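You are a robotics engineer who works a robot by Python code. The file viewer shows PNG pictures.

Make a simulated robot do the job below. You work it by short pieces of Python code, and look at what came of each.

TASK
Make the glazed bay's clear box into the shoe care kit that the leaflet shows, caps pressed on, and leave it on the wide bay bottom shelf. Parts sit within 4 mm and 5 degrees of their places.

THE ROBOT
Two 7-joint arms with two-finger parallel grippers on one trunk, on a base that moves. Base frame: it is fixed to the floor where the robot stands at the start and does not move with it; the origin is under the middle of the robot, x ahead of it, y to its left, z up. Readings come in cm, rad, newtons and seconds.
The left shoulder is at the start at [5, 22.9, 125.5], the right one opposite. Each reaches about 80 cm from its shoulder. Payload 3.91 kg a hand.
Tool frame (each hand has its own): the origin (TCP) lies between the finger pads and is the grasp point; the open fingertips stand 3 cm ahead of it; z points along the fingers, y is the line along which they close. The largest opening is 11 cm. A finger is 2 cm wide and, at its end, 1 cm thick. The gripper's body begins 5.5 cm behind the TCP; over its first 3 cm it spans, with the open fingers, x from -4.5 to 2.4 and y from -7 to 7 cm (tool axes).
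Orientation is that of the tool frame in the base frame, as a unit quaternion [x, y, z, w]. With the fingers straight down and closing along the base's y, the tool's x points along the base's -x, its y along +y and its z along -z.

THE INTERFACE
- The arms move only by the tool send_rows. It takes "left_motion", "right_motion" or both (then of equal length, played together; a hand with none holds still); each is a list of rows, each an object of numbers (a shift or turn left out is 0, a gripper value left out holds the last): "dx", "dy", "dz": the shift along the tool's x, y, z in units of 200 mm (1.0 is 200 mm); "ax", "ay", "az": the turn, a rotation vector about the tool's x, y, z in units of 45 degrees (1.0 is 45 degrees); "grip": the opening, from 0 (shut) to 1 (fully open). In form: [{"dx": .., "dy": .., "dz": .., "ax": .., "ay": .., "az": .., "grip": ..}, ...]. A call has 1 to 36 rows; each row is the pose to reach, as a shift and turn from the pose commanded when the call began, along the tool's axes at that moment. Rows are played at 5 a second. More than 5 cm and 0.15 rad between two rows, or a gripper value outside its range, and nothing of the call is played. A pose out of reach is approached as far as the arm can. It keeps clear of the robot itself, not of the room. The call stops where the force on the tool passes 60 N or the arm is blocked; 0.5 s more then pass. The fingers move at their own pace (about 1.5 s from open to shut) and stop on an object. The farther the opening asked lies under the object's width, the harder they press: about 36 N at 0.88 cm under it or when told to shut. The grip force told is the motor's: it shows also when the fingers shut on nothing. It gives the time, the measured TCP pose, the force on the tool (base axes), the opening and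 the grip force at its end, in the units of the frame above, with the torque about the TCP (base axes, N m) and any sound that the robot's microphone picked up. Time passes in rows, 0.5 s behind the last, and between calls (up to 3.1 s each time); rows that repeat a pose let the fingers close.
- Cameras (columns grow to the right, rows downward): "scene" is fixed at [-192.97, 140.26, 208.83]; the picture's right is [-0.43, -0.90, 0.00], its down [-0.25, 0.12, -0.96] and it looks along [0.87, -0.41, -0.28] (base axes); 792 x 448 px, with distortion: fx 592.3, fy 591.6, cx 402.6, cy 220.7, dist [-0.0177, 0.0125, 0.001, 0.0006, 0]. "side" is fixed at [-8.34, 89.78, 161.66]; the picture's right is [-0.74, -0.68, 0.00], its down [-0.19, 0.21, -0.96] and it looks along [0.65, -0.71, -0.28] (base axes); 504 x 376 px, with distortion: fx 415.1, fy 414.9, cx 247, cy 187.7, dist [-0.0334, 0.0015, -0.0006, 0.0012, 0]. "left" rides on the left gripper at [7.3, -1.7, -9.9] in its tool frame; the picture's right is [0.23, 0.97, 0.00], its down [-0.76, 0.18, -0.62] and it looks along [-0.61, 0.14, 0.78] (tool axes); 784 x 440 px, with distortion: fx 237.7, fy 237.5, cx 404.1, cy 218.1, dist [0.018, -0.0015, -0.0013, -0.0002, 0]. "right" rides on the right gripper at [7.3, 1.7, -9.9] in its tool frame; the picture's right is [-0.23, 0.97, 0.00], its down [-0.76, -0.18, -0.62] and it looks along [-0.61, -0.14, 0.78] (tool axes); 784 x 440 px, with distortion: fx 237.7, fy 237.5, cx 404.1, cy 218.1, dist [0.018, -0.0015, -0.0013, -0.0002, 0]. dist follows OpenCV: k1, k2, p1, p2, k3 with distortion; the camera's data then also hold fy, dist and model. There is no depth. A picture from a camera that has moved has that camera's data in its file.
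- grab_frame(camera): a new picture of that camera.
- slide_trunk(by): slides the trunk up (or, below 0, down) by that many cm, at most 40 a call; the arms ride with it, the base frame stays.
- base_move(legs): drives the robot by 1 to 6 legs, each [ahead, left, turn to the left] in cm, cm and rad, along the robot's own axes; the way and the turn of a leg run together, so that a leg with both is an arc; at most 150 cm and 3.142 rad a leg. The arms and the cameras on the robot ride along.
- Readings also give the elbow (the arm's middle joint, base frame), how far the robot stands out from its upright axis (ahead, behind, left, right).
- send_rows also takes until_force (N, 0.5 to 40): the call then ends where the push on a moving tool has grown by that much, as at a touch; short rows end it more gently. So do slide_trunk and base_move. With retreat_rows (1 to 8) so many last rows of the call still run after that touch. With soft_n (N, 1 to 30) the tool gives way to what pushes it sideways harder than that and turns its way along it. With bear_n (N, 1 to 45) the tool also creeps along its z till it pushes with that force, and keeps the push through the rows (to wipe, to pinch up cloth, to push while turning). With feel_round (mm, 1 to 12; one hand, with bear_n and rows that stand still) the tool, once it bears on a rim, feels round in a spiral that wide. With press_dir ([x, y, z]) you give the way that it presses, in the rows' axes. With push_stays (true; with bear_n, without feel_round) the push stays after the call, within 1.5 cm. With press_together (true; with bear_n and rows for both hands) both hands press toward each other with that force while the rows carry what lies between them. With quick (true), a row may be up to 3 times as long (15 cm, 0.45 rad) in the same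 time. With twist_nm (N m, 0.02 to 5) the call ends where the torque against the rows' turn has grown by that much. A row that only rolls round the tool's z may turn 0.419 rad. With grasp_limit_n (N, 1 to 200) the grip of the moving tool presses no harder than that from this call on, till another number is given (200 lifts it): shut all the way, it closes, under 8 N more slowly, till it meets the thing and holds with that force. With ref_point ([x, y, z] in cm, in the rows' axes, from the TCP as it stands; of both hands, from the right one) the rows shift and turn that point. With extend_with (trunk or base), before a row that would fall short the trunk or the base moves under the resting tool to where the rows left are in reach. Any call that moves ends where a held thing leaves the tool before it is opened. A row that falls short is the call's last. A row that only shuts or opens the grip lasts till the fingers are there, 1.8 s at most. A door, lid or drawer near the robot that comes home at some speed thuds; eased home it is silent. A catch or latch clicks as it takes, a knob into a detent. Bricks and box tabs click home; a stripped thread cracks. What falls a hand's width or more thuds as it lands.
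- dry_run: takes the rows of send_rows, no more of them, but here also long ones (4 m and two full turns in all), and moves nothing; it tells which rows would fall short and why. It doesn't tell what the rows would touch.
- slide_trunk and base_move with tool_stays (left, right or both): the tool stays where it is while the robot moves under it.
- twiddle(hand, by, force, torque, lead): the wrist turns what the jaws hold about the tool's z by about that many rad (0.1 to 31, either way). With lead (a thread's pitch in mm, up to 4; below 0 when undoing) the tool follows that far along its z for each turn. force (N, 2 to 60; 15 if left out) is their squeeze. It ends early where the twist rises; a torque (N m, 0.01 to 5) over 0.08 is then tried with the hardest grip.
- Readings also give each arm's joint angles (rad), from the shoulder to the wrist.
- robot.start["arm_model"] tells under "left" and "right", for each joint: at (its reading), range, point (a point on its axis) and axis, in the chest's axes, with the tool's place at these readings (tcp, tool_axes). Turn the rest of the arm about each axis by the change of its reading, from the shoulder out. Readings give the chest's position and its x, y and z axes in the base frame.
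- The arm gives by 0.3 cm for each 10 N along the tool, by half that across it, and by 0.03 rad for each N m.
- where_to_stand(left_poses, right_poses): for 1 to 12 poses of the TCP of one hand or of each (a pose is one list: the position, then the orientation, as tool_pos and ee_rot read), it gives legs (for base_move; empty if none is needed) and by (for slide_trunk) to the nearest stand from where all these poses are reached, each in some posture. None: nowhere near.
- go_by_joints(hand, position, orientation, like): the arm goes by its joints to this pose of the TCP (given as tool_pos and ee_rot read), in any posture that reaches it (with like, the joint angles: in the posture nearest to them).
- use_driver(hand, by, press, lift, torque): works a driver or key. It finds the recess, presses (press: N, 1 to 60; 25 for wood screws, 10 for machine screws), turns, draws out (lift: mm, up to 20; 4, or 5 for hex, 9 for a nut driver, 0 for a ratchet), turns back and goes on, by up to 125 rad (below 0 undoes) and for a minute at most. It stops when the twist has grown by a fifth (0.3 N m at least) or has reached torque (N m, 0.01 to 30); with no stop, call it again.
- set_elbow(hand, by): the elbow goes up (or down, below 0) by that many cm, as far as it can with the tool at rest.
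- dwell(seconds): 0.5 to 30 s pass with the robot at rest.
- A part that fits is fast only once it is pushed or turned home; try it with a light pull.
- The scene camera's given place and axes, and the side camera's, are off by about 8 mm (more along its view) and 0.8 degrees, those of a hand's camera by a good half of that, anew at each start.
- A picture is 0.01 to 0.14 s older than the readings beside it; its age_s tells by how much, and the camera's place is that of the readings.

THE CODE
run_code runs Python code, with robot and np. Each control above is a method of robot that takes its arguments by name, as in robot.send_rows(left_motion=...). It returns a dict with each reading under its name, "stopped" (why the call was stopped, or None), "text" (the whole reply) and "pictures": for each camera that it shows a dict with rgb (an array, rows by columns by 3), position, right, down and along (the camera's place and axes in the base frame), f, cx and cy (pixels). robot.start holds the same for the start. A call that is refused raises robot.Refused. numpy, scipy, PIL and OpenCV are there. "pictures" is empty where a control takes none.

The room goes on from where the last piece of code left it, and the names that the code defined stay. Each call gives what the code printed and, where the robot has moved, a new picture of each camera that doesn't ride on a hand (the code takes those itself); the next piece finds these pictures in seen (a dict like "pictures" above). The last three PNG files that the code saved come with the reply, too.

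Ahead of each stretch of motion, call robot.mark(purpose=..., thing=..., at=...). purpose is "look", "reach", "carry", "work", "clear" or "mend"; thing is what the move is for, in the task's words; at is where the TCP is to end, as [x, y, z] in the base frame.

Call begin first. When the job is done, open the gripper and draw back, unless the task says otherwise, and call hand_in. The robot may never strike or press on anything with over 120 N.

Request:
begin()

```text
The code runs in /workdir/runs/start0.
t: 0.0
left_tool_pos: [33.67, 24.42, 132.45]
left_ee_rot: [0.0, 1.0, 0.0, 0.0]
left_force: [-0.1, -0.3, -0.7]
left_ft_torque: [-0.03, -0.01, -0.02]
left_width: 11.0
left_grip_force: 0.1
left_joint angles: [-0.274, 2.309, 0.845, 1.899, 2.393, -1.695, 0.805]
left_elbow: [12.32, 44.98, 146.27]
right_tool_pos: [34.48, -7.51, 131.28]
right_ee_rot: [0.001, 1.0, 0.0, -0.001]
right_force: [-0.3, 0.9, 0.3]
right_ft_torque: [0.01, 0.0, -0.01]
right_width: 10.98
right_grip_force: 0.1
right_joint angles: [1.97, 0.442, -1.204, 1.782, -1.061, 1.983, -1.623]
right_elbow: [31.3, -34.55, 137.45]
trunk travel left (down, up): [-47.5, 2.8]
robot x, y, heading: [-0.14, 0.05, -0.001]
stands out: [39.2, 29.5, 52.2, 40.9]
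chest position: [0.08, 0.05, 125.47]
chest axes: [[1.0, 0.0, 0.0], [0.0, 1.0, 0.0], [0.0, 0.0, 1.0]]
at 0 s; pictures: scene, side
```

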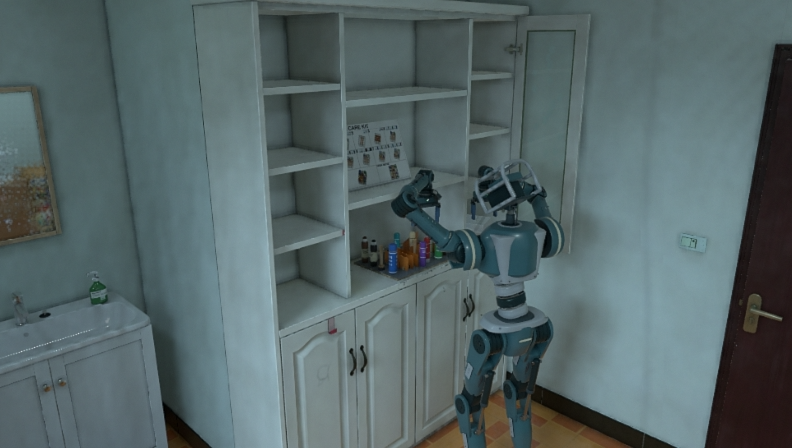

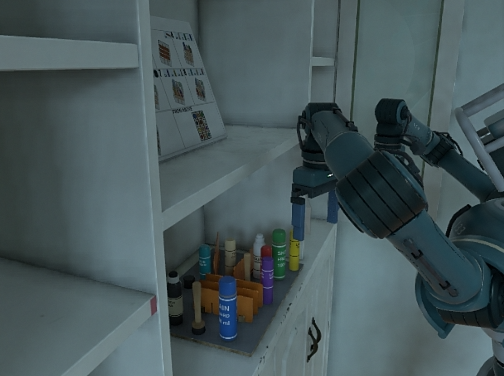

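```python
from PIL import Image
import cv2, json
print(robot.start.keys())
print(robot.start['arm_model'])
def grab(c,name=None,scale=1):
    r=robot.grab_frame(camera=c)
    p=r['pictures'][c]
    im=Image.fromarray(p['rgb'])
    if scale!=1: im=im.resize((int(im.width*scale),int(im.height*scale)),Image.LANCZOS)
    im.save((name or c)+'.png')
    return p
pl=grab('left',scale=2);pr=grab('right',scale=2)
print({k:v for k,v in pl.items() if k!='rgb'})
ps=grab('scene',scale=2)
print({k:v for k,v in ps.items() if k!='rgb'})
```

```text
dict_keys(['stopped', 'text', 't', 'left_tool_pos', 'left_ee_rot', 'left_force', 'left_ft_torque', 'left_width', 'left_grip_force', 'left_joint angles', 'left_elbow', 'right_tool_pos', 'right_ee_rot', 'right_force', 'right_ft_torque', 'right_width', 'right_grip_force', 'right_joint angles', 'right_elbow', 'trunk travel left (down, up)', 'robot x, y, heading', 'stands out', 'chest position', 'chest axes', 'pictures', 'arm_model'])
{'left': {'at': [-0.27454, 2.30959, 0.84422, 1.89944, 2.39267, -1.69454, 0.80495], 'range': [[-1.15192, 2.96706], [-0.40143, 2.56563], [-2.56563, 2.56563], [0.03491, 2.51327], [-2.86234, 2.86234], [-2.00713, 2.00713], [-3.00197, 3.00197]], 'point': [[5.0, 16.46, 0.0], [5.0, 22.9, 0.0], [6.7, 29.78, 6.03], [12.24, 44.81, 20.8], [19.7, 39.02, 23.44], [33.74, 24.44, 25.96], [33.74, 24.44, 20.46]], 'axis': [[0.0, -1.0, 0.0], [0.9625, 0.0, -0.2711], [-0.1826, -0.7393, -0.6482], [0.5863, 0.4474, -0.6754], [-0.6881, 0.715, -0.1238], [-0.7205, -0.6935, -0.0003], [-0.0004, 0.0001, 1.0]], 'slides': [False, False, False, False, False, False, False], 'tcp': [33.74, 24.43, 6.96], 'tool_axes': [[-1.0, -0.0005, -0.0004], [-0.0005, 1.0, -0.0001], [0.0004, -0.0001, -1.0]]}, 'right': {'at': [1.97083, 0.44192, -1.20393, 1.78233, -1.06133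, 1.98357, -1.62281], 'range': [[-1.15192, 2.96706], [-0.40143, 2.56563], [-2.56563, 2.56563], [0.03491, 2.51327], [-2.86234, 2.86234], [-2.00713, 2.00713], [-3.00197, 3.00197]], 'point': [[5.0, -16.46, 0.0], [5.0, -22.9, 0.0], [12.74, -26.88, 3.27], [31.27, -34.47, 11.88], [33.45, -26.17, 16.63], [34.43, -7.51, 24.81], [34.43, -7.51, 19.31]], 'axis': [[0.0, -1.0, 0.0], [0.3894, 0.0, -0.9211], [0.8326, -0.4277, 0.352], [-0.5048, -0.3243, 0.8], [0.0481, 0.9148, 0.4011], [-0.9986, 0.0522, 0.0007], [-0.0007, 0.0001, -1.0]], 'slides': [False, False, False, False, False, False, False], 'tcp': [34.42, -7.51, 5.81], 'tool_axes': [[-1.0, 0.0002, 0.0007], [0.0002, 1.0, 0.0001], [-0.0007, 0.0001, -1.0]]}}
{'position': array([ 26.33,  22.76, 142.39]), 'right': array([-2.267e-01,  9.739e-01,  4.000e-04]), 'down': array([0.7611, 0.1768, 0.6239]), 'along': array([ 0.6077,  0.1418, -0.7814]), 'f': 237.7, 'cx': 404.1, 'cy': 218.1, 'fy': 237.5, 'dist': array([ 0.018 , -0.0015, -0.0013, -0.0002,  0.    ]), 'model': 'radial', 'age_s': 0.054}
{'position': array([-192.97,  140.26,  208.83]), 'right': array([-0.4313, -0.9022,  0.    ]), 'down': array([-0.2533,  0.1211, -0.9598]), 'along': array([ 0.8659, -0.4139, -0.2807]), 'f': 592.3, 'cx': 402.6, 'cy': 220.7, 'fy': 591.6, 'dist': array([-0.0177,  0.0125,  0.001 ,  0.0006,  0.    ]), 'model': 'radial', 'age_s': 0.033}
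at 0 s; pictures: left.png, right.png, scene.png
```

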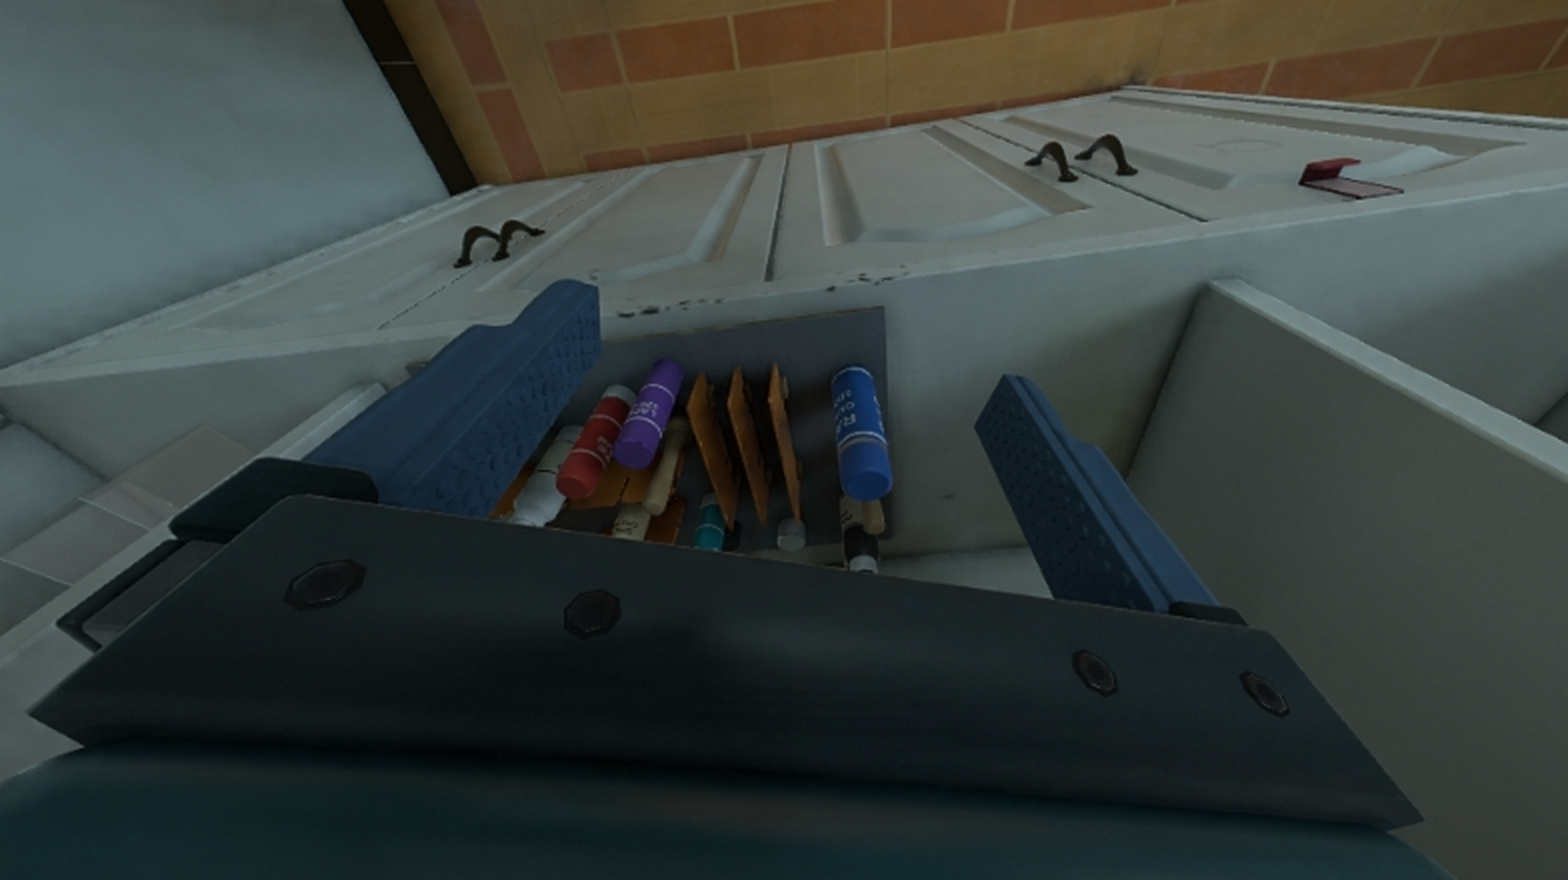

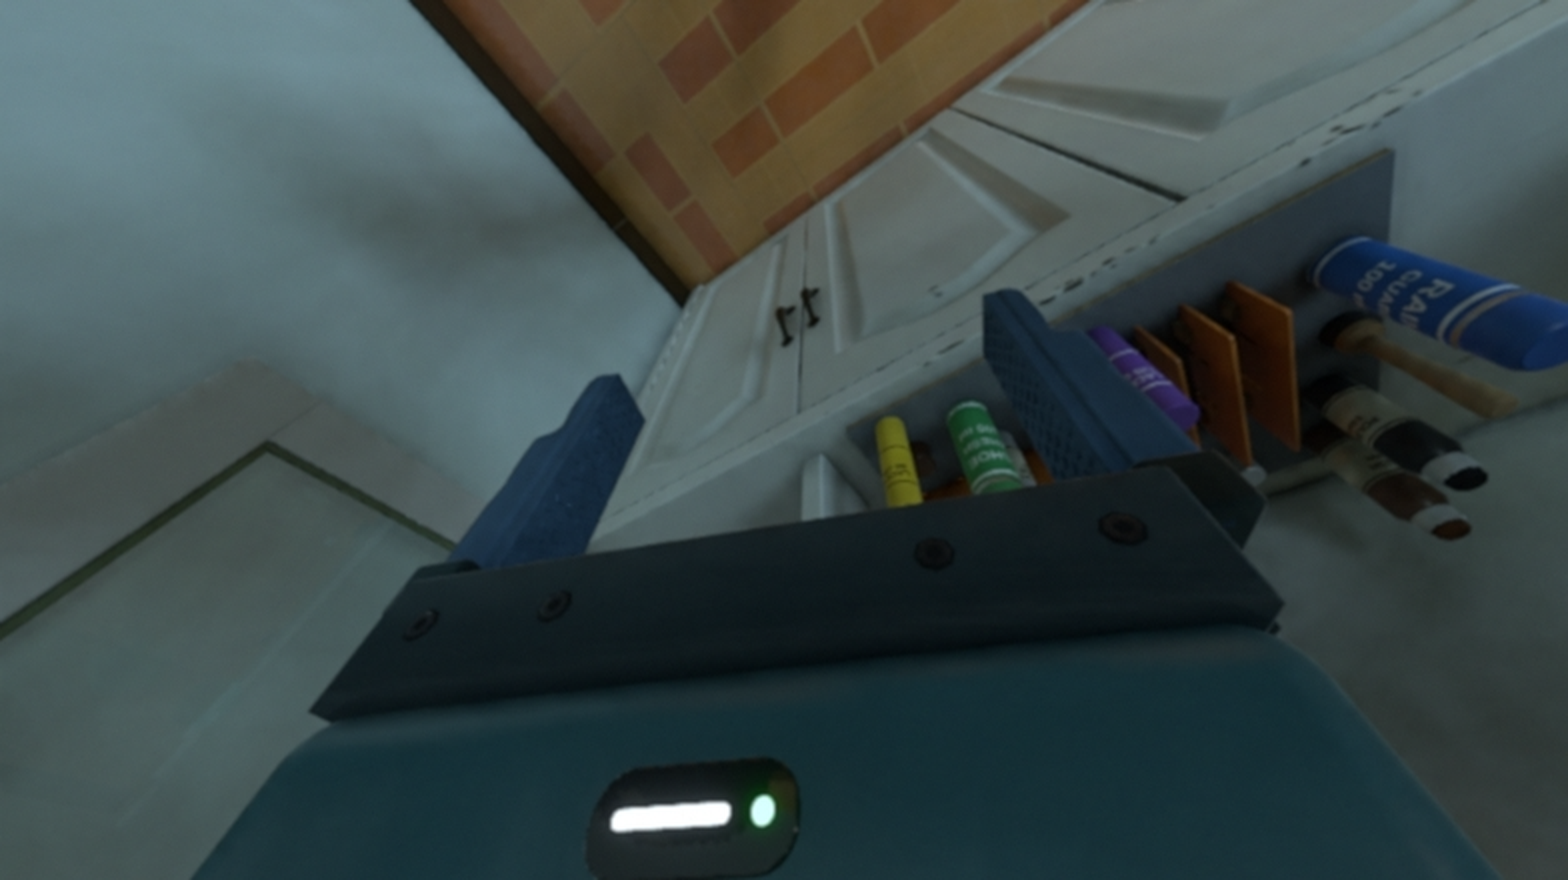

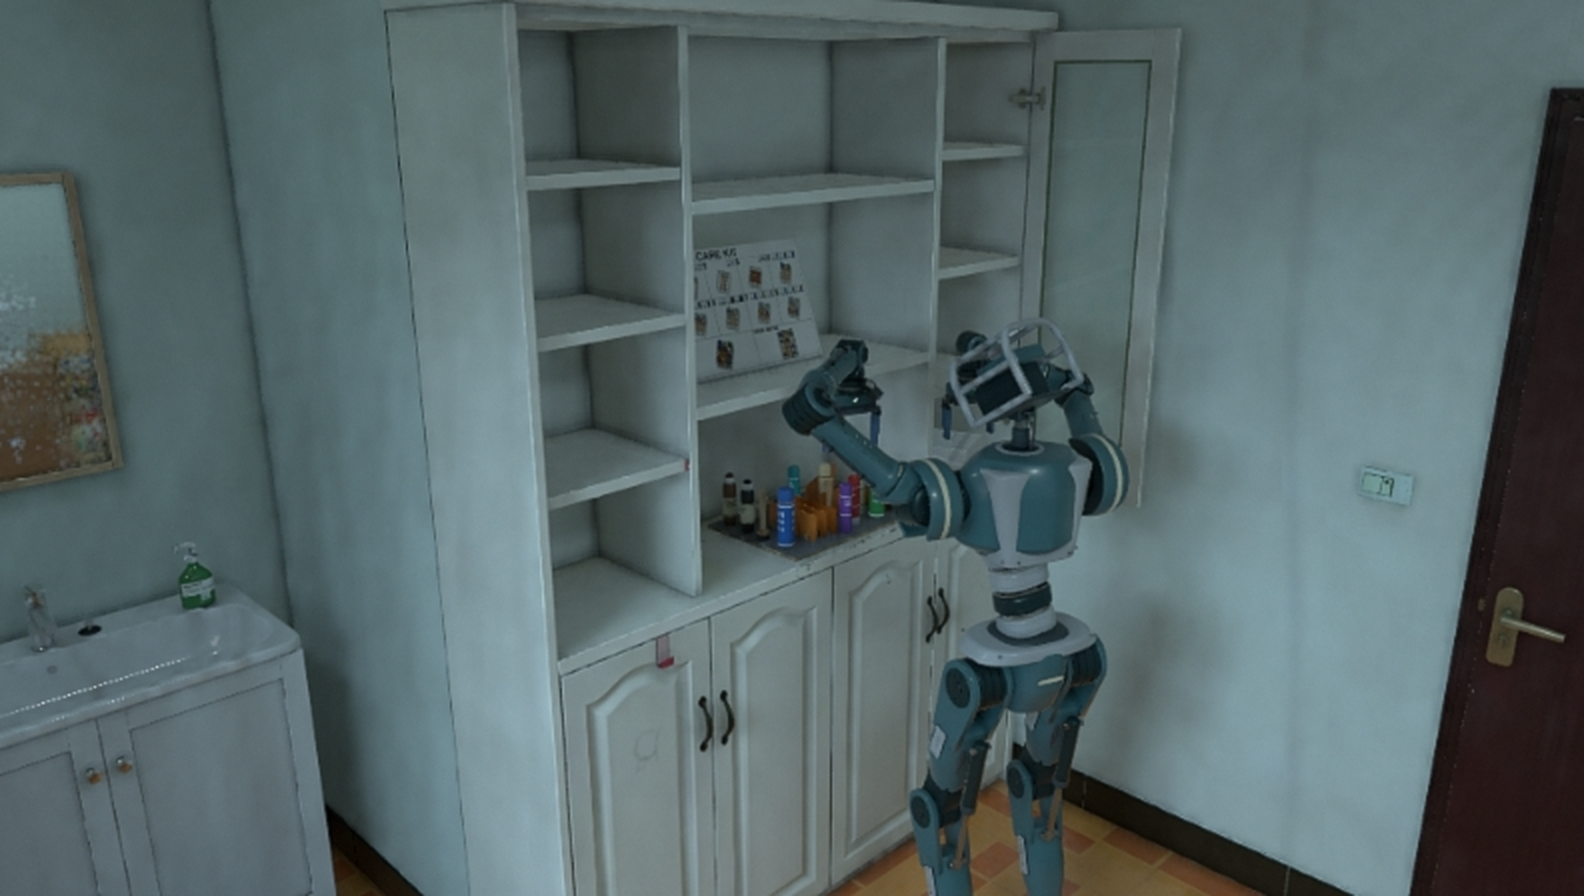

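```python
from scipy.spatial.transform import Rotation as R, Slerp
np.set_printoptions(precision=2,suppress=True,linewidth=160)
def ray(p,u,v):
    K=np.array([[p['f'],0,p['cx']],[0,p.get('fy',p['f']),p['cy']],[0,0,1]])
    n=cv2.undistortPoints(np.array([[[u,v]]],float),K,np.array(p['dist'],float))[0,0]
    d=n[0]*np.array(p['right'])+n[1]*np.array(p['down'])+np.array(p['along'])
    return np.array(p['position'],float),d/np.linalg.norm(d)
def proj(p,X):
    X=np.atleast_2d(np.array(X,float))-p['position']
    c=np.stack([X@p['right'],X@p['down'],X@p['along']],1)
    K=np.array([[p['f'],0,p['cx']],[0,p.get('fy',p['f']),p['cy']],[0,0,1]])
    return cv2.projectPoints(c,np.zeros(3),np.zeros(3),K,np.array(p['dist'],float))[0][:,0]
def hit(p,u,v,val,ax=2):
    o,d=ray(p,u,v); return o+d*(val-o[ax])/d[ax]
def tri(*obs):
    A=np.zeros((3,3));b=np.zeros(3);L=[]
    for p,u,v in obs:
        o,d=ray(p,u,v);M=np.eye(3)-np.outer(d,d);A+=M;b+=M@o;L.append((o,M))
    X=np.linalg.solve(A,b)
    return X,np.array([np.linalg.norm(M@(X-o)) for o,M in L])
def crop(p,box,s,name,gain=1.0,grid=True,rot=False):
    from PIL import ImageDraw
    x0,y0,x1,y1=box
    a=p['rgb'][y0:y1,x0:x1].astype(float)
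    if gain!=1: a=255*np.clip(a/255*gain,0,1)**0.9
    im=Image.fromarray(a.astype(np.uint8)).resize((int((x1-x0)*s),int((y1-y0)*s)),Image.BICUBIC)
    if grid:
        d=ImageDraw.Draw(im); st=10 if (x1-x0)<130 else (20 if (x1-x0)<330 else 50)
        for x in range((x0//st+1)*st,x1,st):
            X=(x-x0+.5)*s; d.line([(X,0),(X,8)],fill=(255,255,0)); d.text((X+2,8),str(x),fill=(255,255,0))
        for y in range((y0//st+1)*st,y1,st):
            Y=(y-y0+.5)*s; d.line([(0,Y),(8,Y)],fill=(255,255,0)); d.text((10,Y-5),str(y),fill=(255,255,0))
    if rot: im=im.rotate(180)
    im.save(name+'.png')
pd=robot.grab_frame(camera='side')['pictures']['side']
S0=dict(scene=ps,side=pd,left=pl,right=pr)
crop(pd,(140,200,350,376),6,'a',1.5)
crop(ps,(330,100,540,300),5,'b',1.5)
crop(pd,(140,0,340,180),6,'c',1.5)
```

```text
at 0 s; pictures: a.png, b.png, c.png
```

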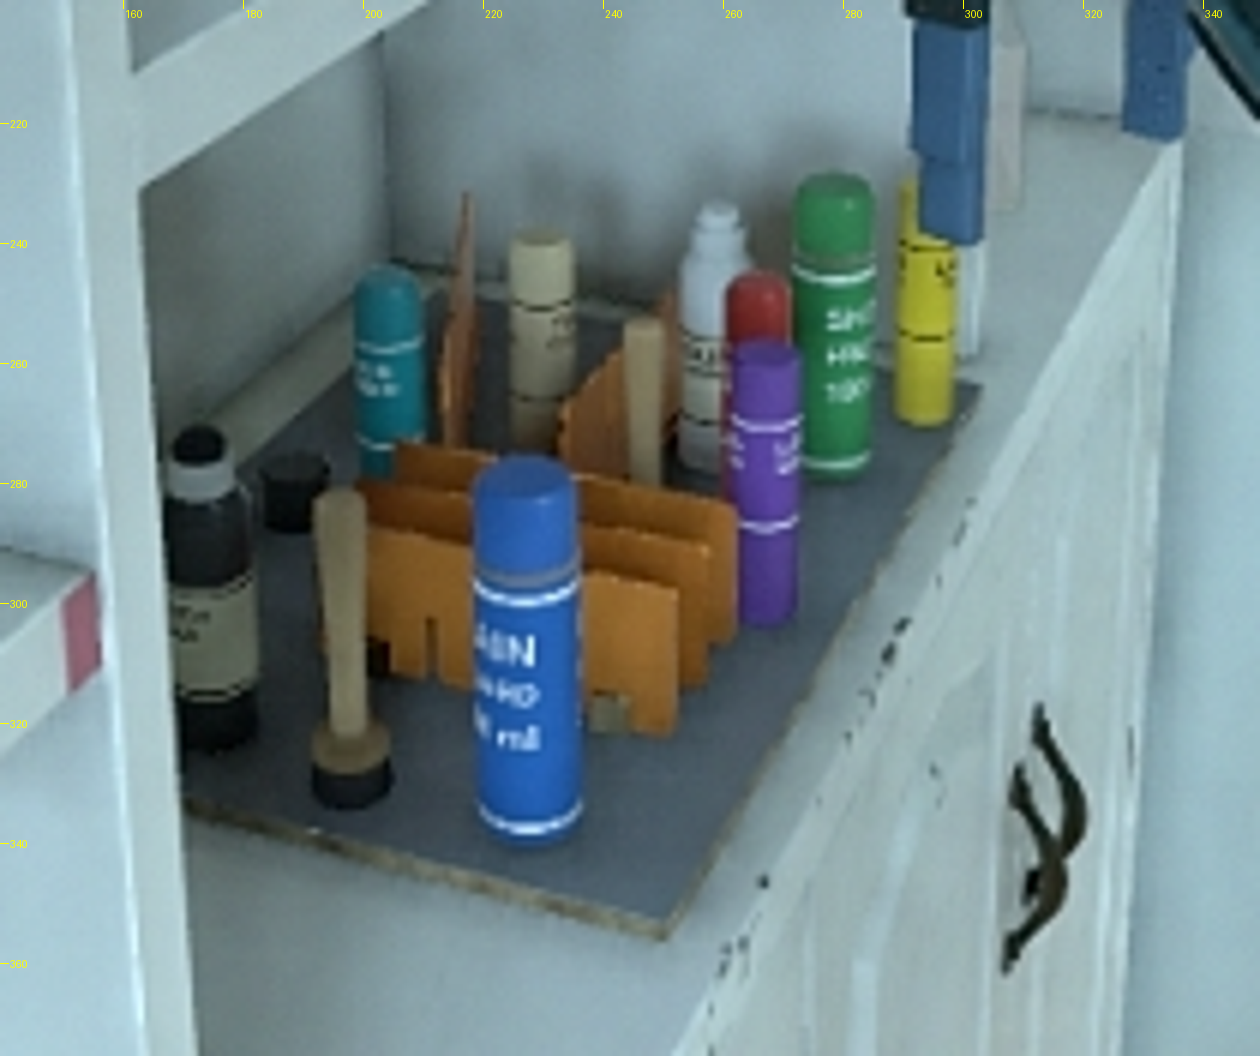

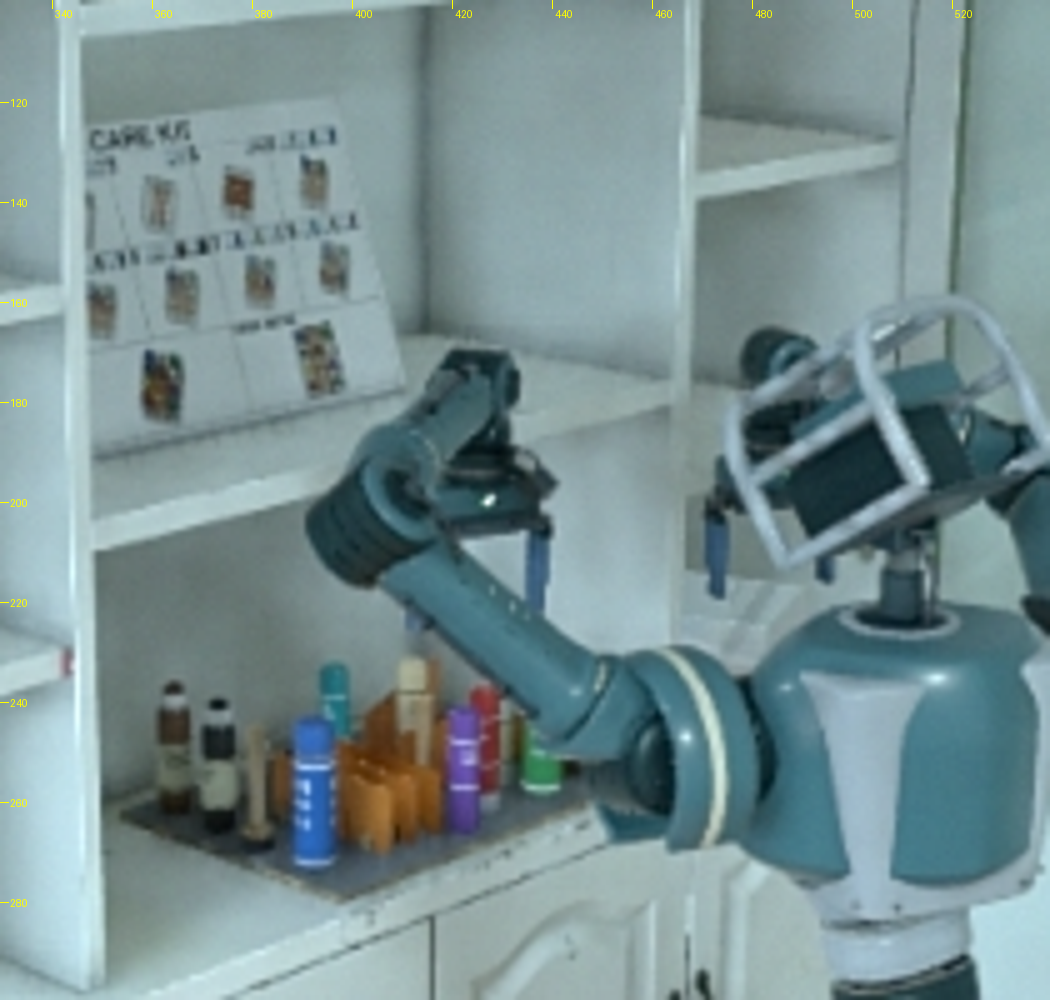

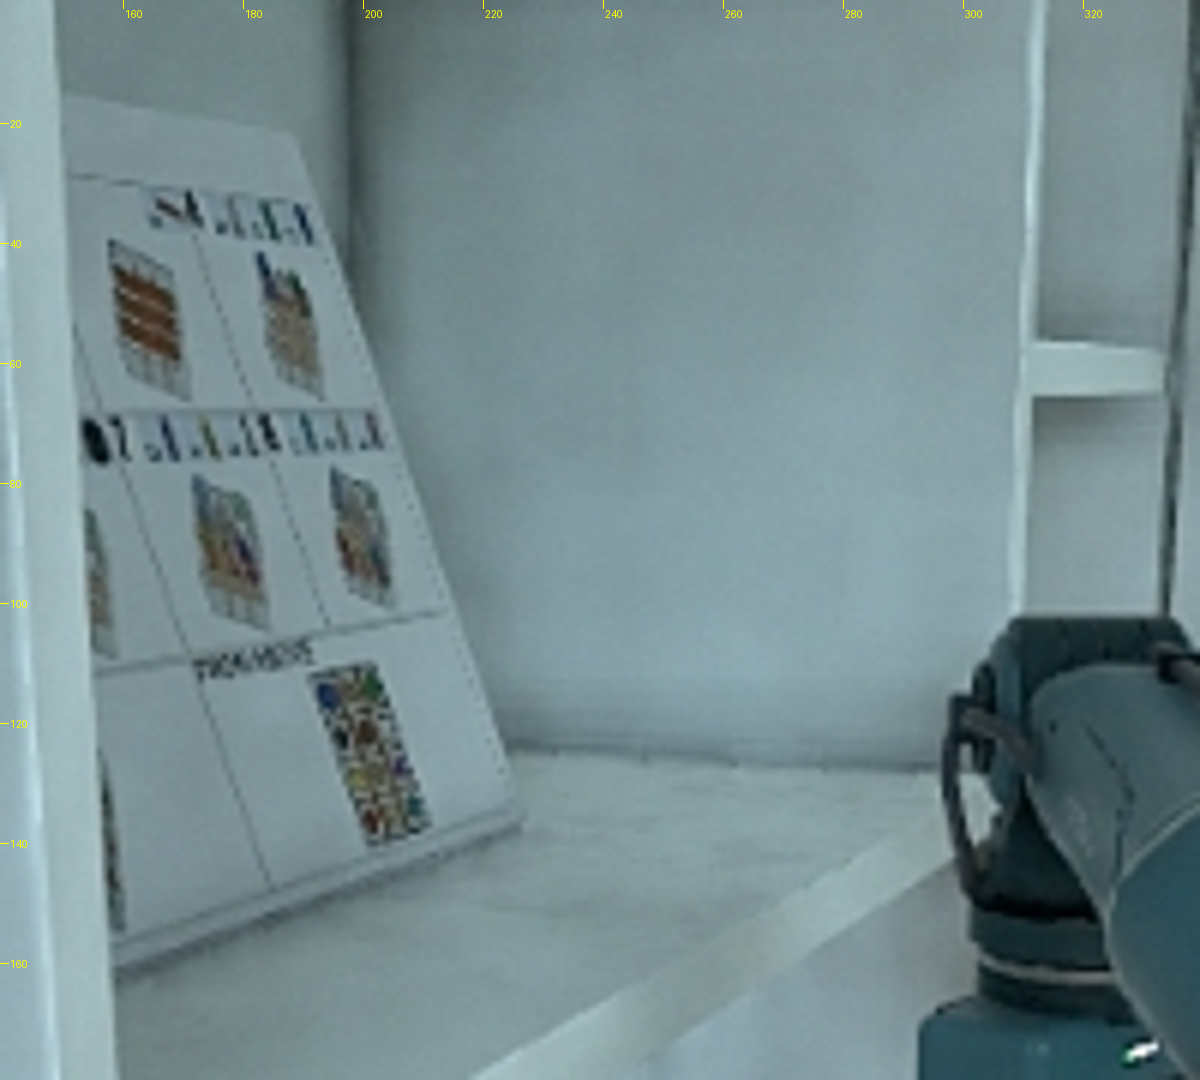

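```python
print('mat FL',tri((pd,250,355.5),(ps,397,279.5),(pl,442,153.5),(pr,696,74.5)))
print('mat FR',tri((pd,303,263.5),(pr,424,213)))
print('blue top',tri((pd,227,279),(ps,392,244),(pl,434,240),(pr,776,172)))
print('left divider foot', tri((ps,349,297),(pl,606,140)))
print('leaflet BR', tri((ps,410,177),(pd,226,136)))
print('leaflet TR', tri((ps,396.5,118.5),(pd,188,21.5)))
print('back right corner of mid shelf', tri((ps,415,166.5),(pd,201,123)))
print('shelf right bay', tri((ps,468.5,134.5),(pd,311,56.5)))
print('pink', tri((ps,342.5,231.5),(pd,153,304.5)))
crop(pl,(0,150,260,400),5,'a',2.0)
crop(ps,(440,150,560,300),7,'b',1.5)
crop(pd,(280,150,380,280),8,'c',1.5)
```

```text
mat FL (array([ 41.61,  32.52, 103.13]), array([1.67, 1.94, 0.55, 0.59]))
mat FR (array([ 57.25,  -8.34, 102.85]), array([0.66, 0.66]))
blue top (array([ 49.01,  31.59, 117.93]), array([1.51, 2.2 , 0.94, 1.01]))
left divider foot (array([ 33.11,  58.13, 103.91]), array([0.09, 0.09]))
leaflet BR (array([ 74.87,   7.88, 143.97]), array([0.93, 0.93]))
leaflet TR (array([ 86.36,  10.35, 173.91]), array([0.16, 0.16]))
back right corner of mid shelf (array([107.06, -11.2 , 142.61]), array([0.5, 0.5]))
shelf right bay (array([ 67.52, -22.06, 165.45]), array([0.51, 0.51]))
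pink (array([ 31.58,  62.3 , 133.82]), array([1.77, 1.77]))
at 0 s; pictures: a.png, b.png, c.png
```

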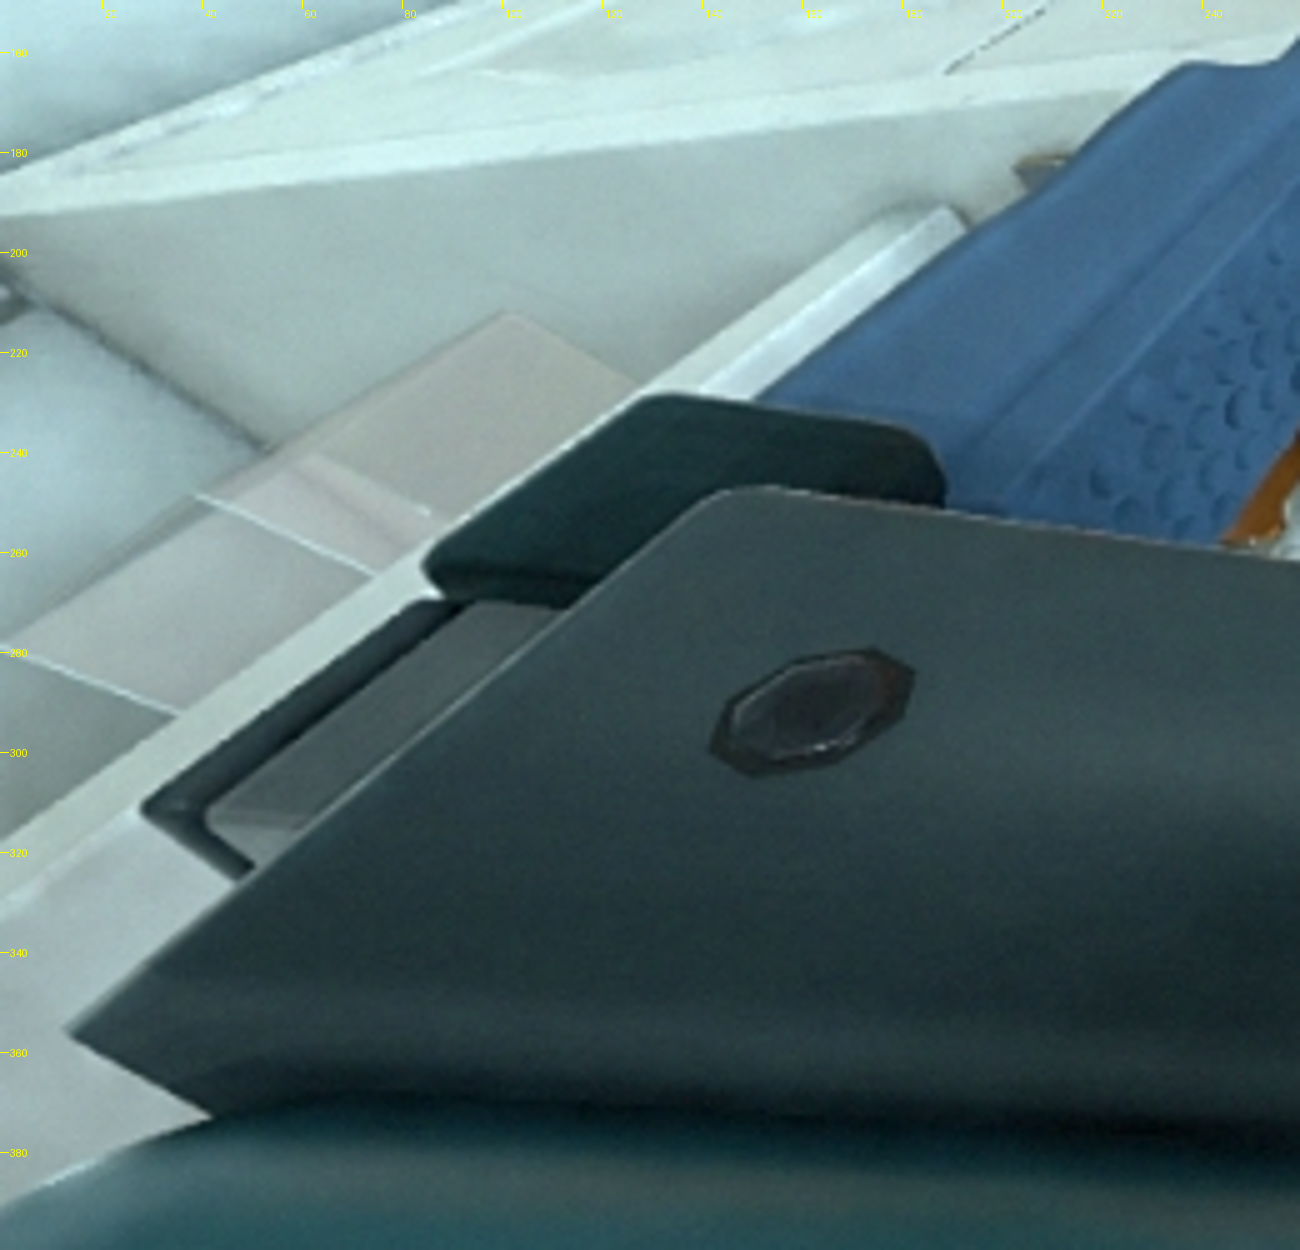

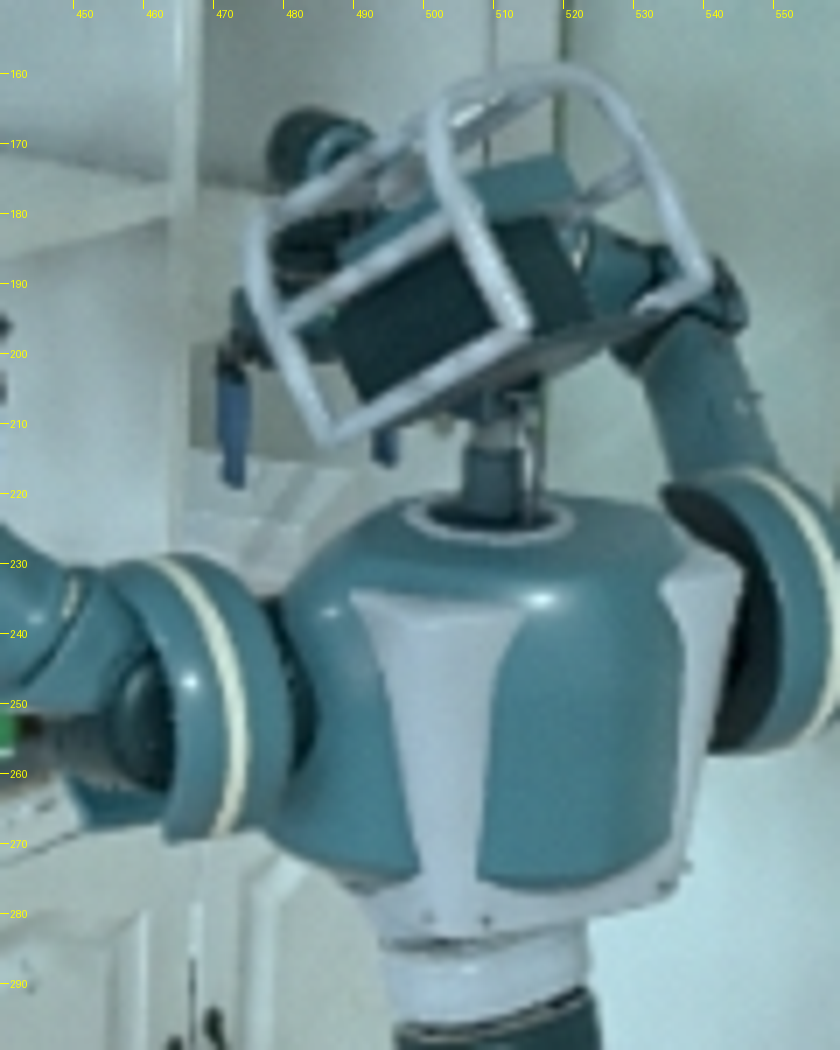

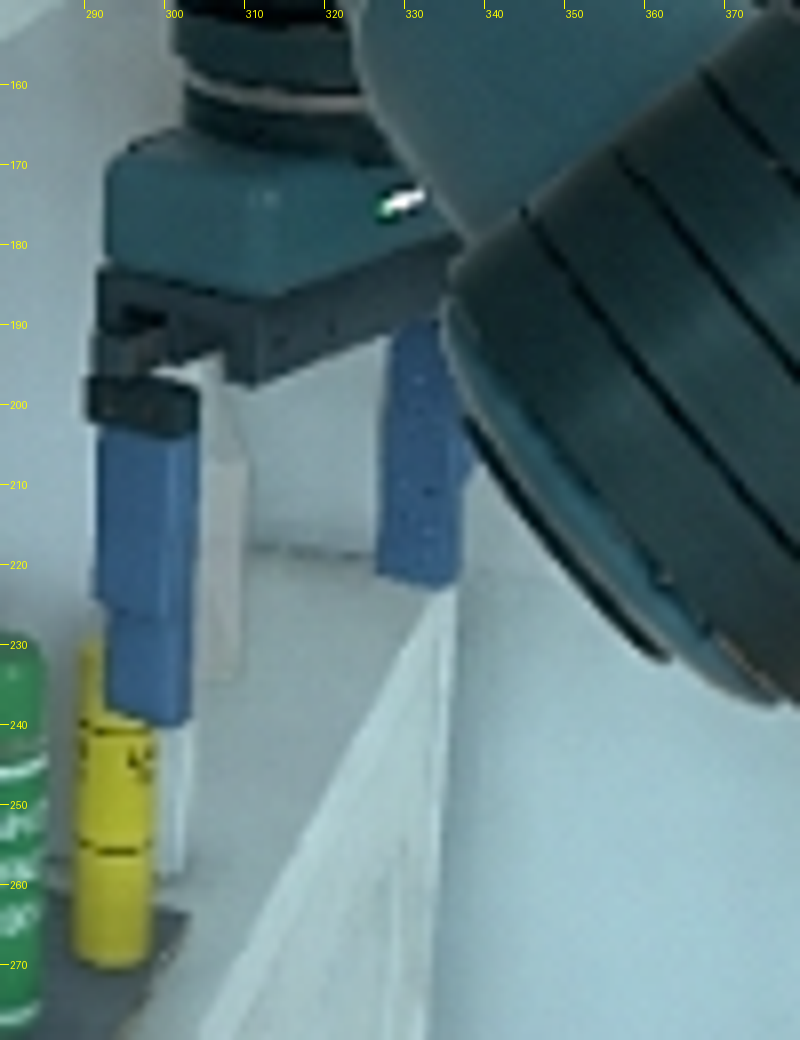

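```python
Z0=102.8
a=hit(pl,0,193,Z0);b=hit(pl,760,94,Z0);print(a,b,np.degrees(np.arctan2(*( (b-a)[:2][::-1])))-90)
a=hit(pr,300,262,Z0);b=hit(pr,780,14,Z0);print(a,b,np.degrees(np.arctan2(*( (b-a)[:2][::-1])))-90)
TH=np.radians(21)
def C2B(c): 
    c=np.array(c,float); return R.from_euler('z',TH).apply(c)
def B2C(b): return R.from_euler('z',-TH).apply(np.array(b,float))
for n,(p,u,v) in dict(edge1=(pl,0,193),edge2=(pl,760,94),box=(pl,102,212),rdiv=(pl,188,191),ldiv=(pl,606,140),rwall=(pl,3,206),rwall2=(pl,53,238),matFL=(pl,442,153.5),matBL=(pl,447,268),back=(pl,480,276),rdivR=(pr,409,227),matFLr=(pr,696,74.5),matFRr=(pr,424,213),boxs=(pd,309.5,234.5)).items():
    print(n,B2C(hit(p,u,v,Z0)))
print('box corner',B2C(tri((pl,102,212),(pd,309.5,234.5))[0]))
print('box top corner',B2C(tri((pl,39,249),(pd,310,206.5))[0]))
for n,(p,u,v) in dict(midshelf_top=(ps,348,204.5),midshelf_bot=(ps,348,209.5),sidetop=(pd,162,210),sidebot=(pd,163,231)).items():
    o,d=ray(p,u,v);o=B2C(o);d=B2C(d); print(n,o+d*(52-o[0])/d[0],o+d*(41-o[1])/d[1])
```

```text
[ 68.75 -46.21 102.8 ] [ 22.62  75.69 102.8 ] 20.728889993658242
[ 64.37 -40.28 102.8 ] [ 36.73  38.36 102.8 ] 19.368498915101966
edge1 [ 47.63 -67.78 102.8 ]
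edge2 [ 48.24  62.56 102.8 ]
box [ 54.11 -53.37 102.8 ]
rdiv [ 51.75 -32.88 102.8 ]
ldiv [ 52.2  43.2 102.8]
rwall [ 50.29 -70.74 102.8 ]
rwall2 [ 59.12 -70.28 102.8 ]
matFL [ 50.65  16.03 102.8 ]
matBL [ 81.78  16.11 102.8 ]
back [ 86.23  24.65 102.8 ]
rdivR [ 51.12 -32.7  102.8 ]
matFLr [ 50.22  15.02 102.8 ]
matFRr [ 49.7  -28.11 102.8 ]
boxs [ 54.72 -53.05 102.8 ]
box corner [ 55.05 -55.55 101.61]
box top corner [ 55.75 -57.74 111.67]
midshelf_top [ 52.    41.41 145.64] [ 52.47  41.   145.48]
midshelf_bot [ 52.    41.49 143.48] [ 52.56  41.   143.28]
sidetop [ 52.    45.4  144.67] [ 54.94  41.   142.86]
sidebot [ 52.    45.47 141.89] [ 54.99  41.   139.75]
at 0 s; pictures: none, as the robot has not moved
```

```python
TH=np.radians(20.5)
AM=robot.start['arm_model']
ST=dict(robot.start)
def upd(r):
    for k,v in r.items():
        if k not in('pictures',): ST[k]=v
    return r
def fk(h,q,chest=None):
    m=AM[h]; P=np.array(m['point']);A=np.array(m['axis']);A=A/np.linalg.norm(A,axis=1)[:,None]
    Rm=np.eye(3);t=np.zeros(3);pts=[]
    for i in range(7):
        pts.append(Rm@P[i]+t)
        Ri=R.from_rotvec(A[i]*(q[i]-m['at'][i])).as_matrix()
        t=Rm@(P[i]-Ri@P[i])+t; Rm=Rm@Ri
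    p=Rm@np.array(m['tcp'])+t; T=Rm@np.array(m['tool_axes']).T
    cp,ca=chest if chest is not None else (np.array(ST['chest position']),np.array(ST['chest axes']).T)
    return ca@p+cp,ca@T,np.array(pts)@ca.T+cp
from scipy.optimize import least_squares
def ik(h,p,Rt,q0,chest=None,w=0.02):
    rg=np.array(AM[h]['range']);q0=np.clip(q0,rg[:,0]+.031,rg[:,1]-.031)
    def f(q):
        pp,T,_=fk(h,q,chest)
        return np.r_[pp-p,20*(R.from_matrix(T)*Rt.inv()).as_rotvec(),w*(q-q0)]
    s=least_squares(f,q0,bounds=(rg[:,0]+.03,rg[:,1]-.03))
    return s.x,np.linalg.norm(s.fun[:6])
def ori(pitch,yaw=0,roll=0):
    # cabinet frame; pitch down in deg, yaw to the left; roll 0: camera on top
    base=R.from_matrix(np.array([[0,0,1],[0,-1,0],[1,0,0]],float).T)
    return R.from_euler('z',TH+np.radians(yaw))*R.from_euler('y',pitch,degrees=True)*base*R.from_euler('z',roll,degrees=True)
def pose(h): return np.array(ST[h+'_tool_pos'],float),R.from_quat(ST[h+'_ee_rot'])
def mkrows(h,path,grips=None):
    p0,R0=pose(h);rows=[]
    for i,(p,Rr) in enumerate(path):
        d=R0.inv().apply(p-p0)/20;a=(R0.inv()*Rr).as_rotvec()/(np.pi/4)
        r=dict(dx=d[0],dy=d[1],dz=d[2],ax=a[0],ay=a[1],az=a[2])
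        if grips is not None and grips[i] is not None: r['grip']=float(grips[i])
        rows.append({k:float(v) for k,v in r.items()})
    return rows
print(ori(0).as_matrix())
rng=np.random.default_rng(0)
def sols(h,p,Rt,chest=None,n=12):
    rg=np.array(AM[h]['range'])
    for i in range(n):
        q,e=ik(h,p,Rt,rng.uniform(rg[:,0],rg[:,1]),chest)
        if e<.1: print(q,'elbow',B2C(fk(h,q,chest)[2][3]))
ch=(np.r_[C2B([12,8,0])[:2],125.5],R.from_euler('z',TH).as_matrix())
print('left work');sols('left',C2B([60,28,120]),ori(30),ch)
print('right work');sols('right',C2B([60,-10,120]),ori(30),ch)
print('left work cam below');sols('left',C2B([60,28,120]),ori(30,0,180),ch)
```

```text
[[-0.    0.35  0.94]
 [ 0.   -0.94  0.35]
 [ 1.    0.    0.  ]]
left work
[ 0.83  0.69 -0.55  2.36 -2.71  1.75  0.84] elbow [ 36.27  49.74 110.06]
[ 0.71  0.5  -0.4   2.36 -2.83  1.82  0.64] elbow [ 36.4  45.2 105.9]
[ 0.7   0.47 -0.37  2.36  0.28 -1.83 -2.54] elbow [ 36.4   44.17 105.19]
[-0.47  2.54  0.48  2.36 -2.45  0.87  2.07] elbow [ 30.37  47.8  147.88]
[ 1.88  1.03 -1.75  2.36 -2.44  1.32  1.48] elbow [ 33.93  56.46 130.54]
right work
[-0.55  2.54  0.59  2.35 -2.4   0.95  2.04] elbow [ 32.04 -31.64 146.92]
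[ 0.81  0.55 -0.54  2.35  0.33 -1.82 -2.36] elbow [ 37.64 -30.34 108.16]
[ 2.53  0.67 -2.47  2.35 -2.39  1.01  1.96] elbow [ 32.63 -33.3  145.05]
[ 0.54 -0.37 -0.03  2.35  2.79  1.81 -0.24] elbow [ 33.65  -3.59 101.84]
[ 0.79  0.52 -0.52  2.35 -2.83  1.83  0.75] elbow [ 37.6  -29.57 107.46]
[-1.05  2.23  1.16  2.35  0.73 -1.28 -1.51] elbow [ 35.07 -38.32 135.  ]
left work cam below
[-0.73  2.28  0.8   2.36  0.74 -1.08  1.77] elbow [ 32.11  53.58 140.42]
[-1.12  2.13  1.24  2.36  0.72 -1.27  1.54] elbow [ 33.55  56.17 132.76]
[ 0.62  0.25 -0.24  2.36  0.13 -1.88  0.36] elbow [ 36.19  38.05 102.14]
[ 1.21  0.96 -1.01  2.36  0.6  -1.55  1.18] elbow [ 35.41  55.25 119.72]
[ 1.44  1.01 -1.26  2.36  0.65 -1.47  1.29] elbow [ 34.92  56.22 123.72]
[ 1.71  1.04 -1.55  2.36  0.69 -1.38  1.41] elbow [ 34.33  56.58 127.88]
at 0 s; pictures: none, as the robot has not moved
```

```python
robot.mark(purpose="look",thing="leaflet and clear box",at=[22.9,34.6,132.4])
r=upd(robot.base_move(legs=[[0,0,float(TH)]]))
print(r['text'])
def jpath(h,q1,n=60):
    q0=np.array(ST[h+'_joint angles'])
    out=[]
    for s in np.linspace(0,1,n+1):
        p,T,pts=fk(h,q0+(q1-q0)*s); out.append((p,R.from_matrix(T),pts))
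    return out
for h,p,Rt,like in [('left',C2B([58,6,160]),ori(0),[-0.3,2.3,0.85,1.5,0.73,-1.,-1.5]),('right',C2B([42,-50,124]),ori(32),[1.9,0.6,-1.3,2.0,-2.3,1.2,1.2])]:
    q,e=ik(h,p,Rt,np.array(like));print(h,q,e)
    for p_,R_,pts in jpath(h,q,8): print(B2C(p_),B2C(R_.as_matrix()[:,2]),'elbow',B2C(pts[3]),'wrist',B2C(pts[5]))
```

```text
t: 1.6
left_tool_pos: [23.1, 34.65, 132.5]
left_ee_rot: [-0.176, 0.984, 0.0, 0.0]
left_force: [0.0, 0.1, 0.6]
left_ft_torque: [0.02, 0.04, -0.02]
left_width: 11.0
left_grip_force: 0.1
left_joint angles: [-0.274, 2.309, 0.845, 1.899, 2.393, -1.695, 0.805]
left_elbow: [-4.26, 45.87, 146.17]
right_tool_pos: [35.04, 4.99, 131.41]
right_ee_rot: [-0.176, 0.984, 0.0, 0.0]
right_force: [0.1, -0.5, 0.1]
right_ft_torque: [0.04, 0.02, 0.01]
right_width: 10.98
right_grip_force: 0.1
right_joint angles: [1.97, 0.442, -1.204, 1.782, -1.061, 1.984, -1.623]
right_elbow: [41.38, -21.33, 137.42]
trunk travel left (down, up): [-47.5, 2.8]
robot x, y, heading: [0.17, 0.2, 0.357]
stands out: [39.2, 29.5, 52.2, 41.0]
chest position: [0.11, 0.02, 125.47]
chest axes: [[0.9372, 0.3489, -0.0001], [-0.3489, 0.9372, 0.0004], [0.0002, -0.0003, 1.0]]
left [-0.81  2.54  1.57  1.62  0.83 -0.97 -1.97] 7.2075069049069285
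[ 33.88  24.36 132.48] [ 0. -0. -1.] elbow [ 12.4   44.78 146.28] wrist [ 33.86  24.38 151.48]
[ 38.49  23.72 133.69] [ 0.22  0.05 -0.97] elbow [ 13.87  44.07 146.45] wrist [ 34.33  22.8  152.21]
[ 42.87  22.65 135.74] [ 0.43  0.07 -0.9 ] elbow [ 15.38  43.34 146.49] wrist [ 34.76  21.26 152.87]
[ 46.81  21.15 138.54] [ 0.61  0.07 -0.79] elbow [ 16.9   42.61 146.39] wrist [ 35.15  19.79 153.48]
[ 50.13  19.26 141.92] [ 0.77  0.04 -0.64] elbow [ 18.44  41.87 146.16] wrist [ 35.52  18.41 154.03]
[ 52.69  17.1  145.71] [ 0.89 -0.   -0.46] elbow [ 19.97  41.12 145.79] wrist [ 35.87  17.15 154.55]
[ 54.43  14.84 149.73] [ 0.96 -0.06 -0.28] elbow [ 21.49  40.36 145.28] wrist [ 36.23  16.04 155.03]
[ 55.37  12.65 153.78] [ 0.99 -0.13 -0.09] elbow [ 22.98  39.61 144.64] wrist [ 36.61  15.1  155.48]
[ 55.59  10.68 157.7 ] [ 0.98 -0.19  0.1 ] elbow [ 24.43  38.85 143.86] wrist [ 37.04  14.35 155.89]
right [ 1.89  1.87 -1.52  2.05 -1.68  0.94  0.21] 6.881209859311088e-05
[ 34.53  -7.59 131.25] [-0.  0. -1.] elbow [ 31.34 -34.54 137.31] wrist [ 34.56  -7.59 150.25]
[ 38.16 -11.07 130.64] [ 0.08  0.13 -0.99] elbow [ 29.16 -39.47 136.03] wrist [ 36.66 -13.6  149.41]
[ 41.44 -15.35 130.02] [ 0.19  0.23 -0.95] elbow [ 26.18 -43.87 134.48] wrist [ 37.83 -19.75 148.14]
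[ 44.11 -20.38 129.33] [ 0.32  0.29 -0.9 ] elbow [ 22.49 -47.61 132.73] wrist [ 38.03 -25.85 146.49]
[ 45.91 -26.04 128.54] [ 0.45  0.3  -0.84] elbow [ 18.21 -50.57 130.84] wrist [ 37.28 -31.74 144.48]
[ 46.68 -32.1  127.61] [ 0.58  0.27 -0.77] elbow [ 13.46 -52.65 128.88] wrist [ 35.61 -37.25 142.17]
[ 46.29 -38.31 126.53] [ 0.7   0.21 -0.69] elbow [  8.41 -53.78 126.91] wrist [ 33.08 -42.22 139.62]
[ 44.71 -44.37 125.32] [ 0.78  0.11 -0.61] elbow [  3.2  -53.94 125.01] wrist [ 29.8  -46.51 136.9 ]
[ 42. -50. 124.] [ 0.85 -0.   -0.53] elbow [ -1.99 -53.1  123.23] wrist [ 25.89 -50.   134.07]
at 2 s; pictures: scene, side
```

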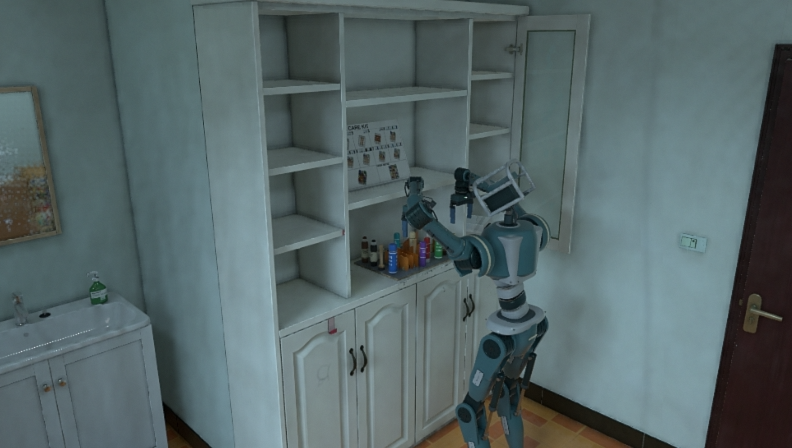

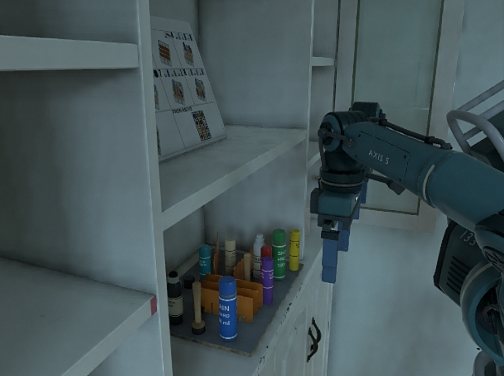

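```python
S1={c:robot.grab_frame(camera=c)['pictures'][c] for c in ['left','right','scene','side']}
def show(p,name,gain=1.6,s=2,rot=False):
    crop(p,(0,0,p['rgb'].shape[1],p['rgb'].shape[0]),s,name,gain,rot=rot)
show(S1['left'],'a');show(S1['right'],'b');show(S1['side'],'c',1.4,2.5)
print(B2C(tri((ps,571,254),(S1['side'],438,232))[0]))
for uv in [(571,254),(591,14)]:
    o,d=ray(ps,*uv);o=B2C(o);d=B2C(d)
    for v in(-65,-72,-80,-90): print(o+d*(v-o[1])/d[1])
```

```text
[ 10.7  -77.93 102.  ]
[  3.9 -65.  108.1]
[  7.49 -72.   105.43]
[ 11.6  -80.   102.37]
[ 16.73 -90.    98.56]
[  3.86 -65.   223.89]
[  7.45 -72.   224.29]
[ 11.56 -80.   224.74]
[ 16.69 -90.   225.31]
at 2 s; pictures: a.png, b.png, c.png
```

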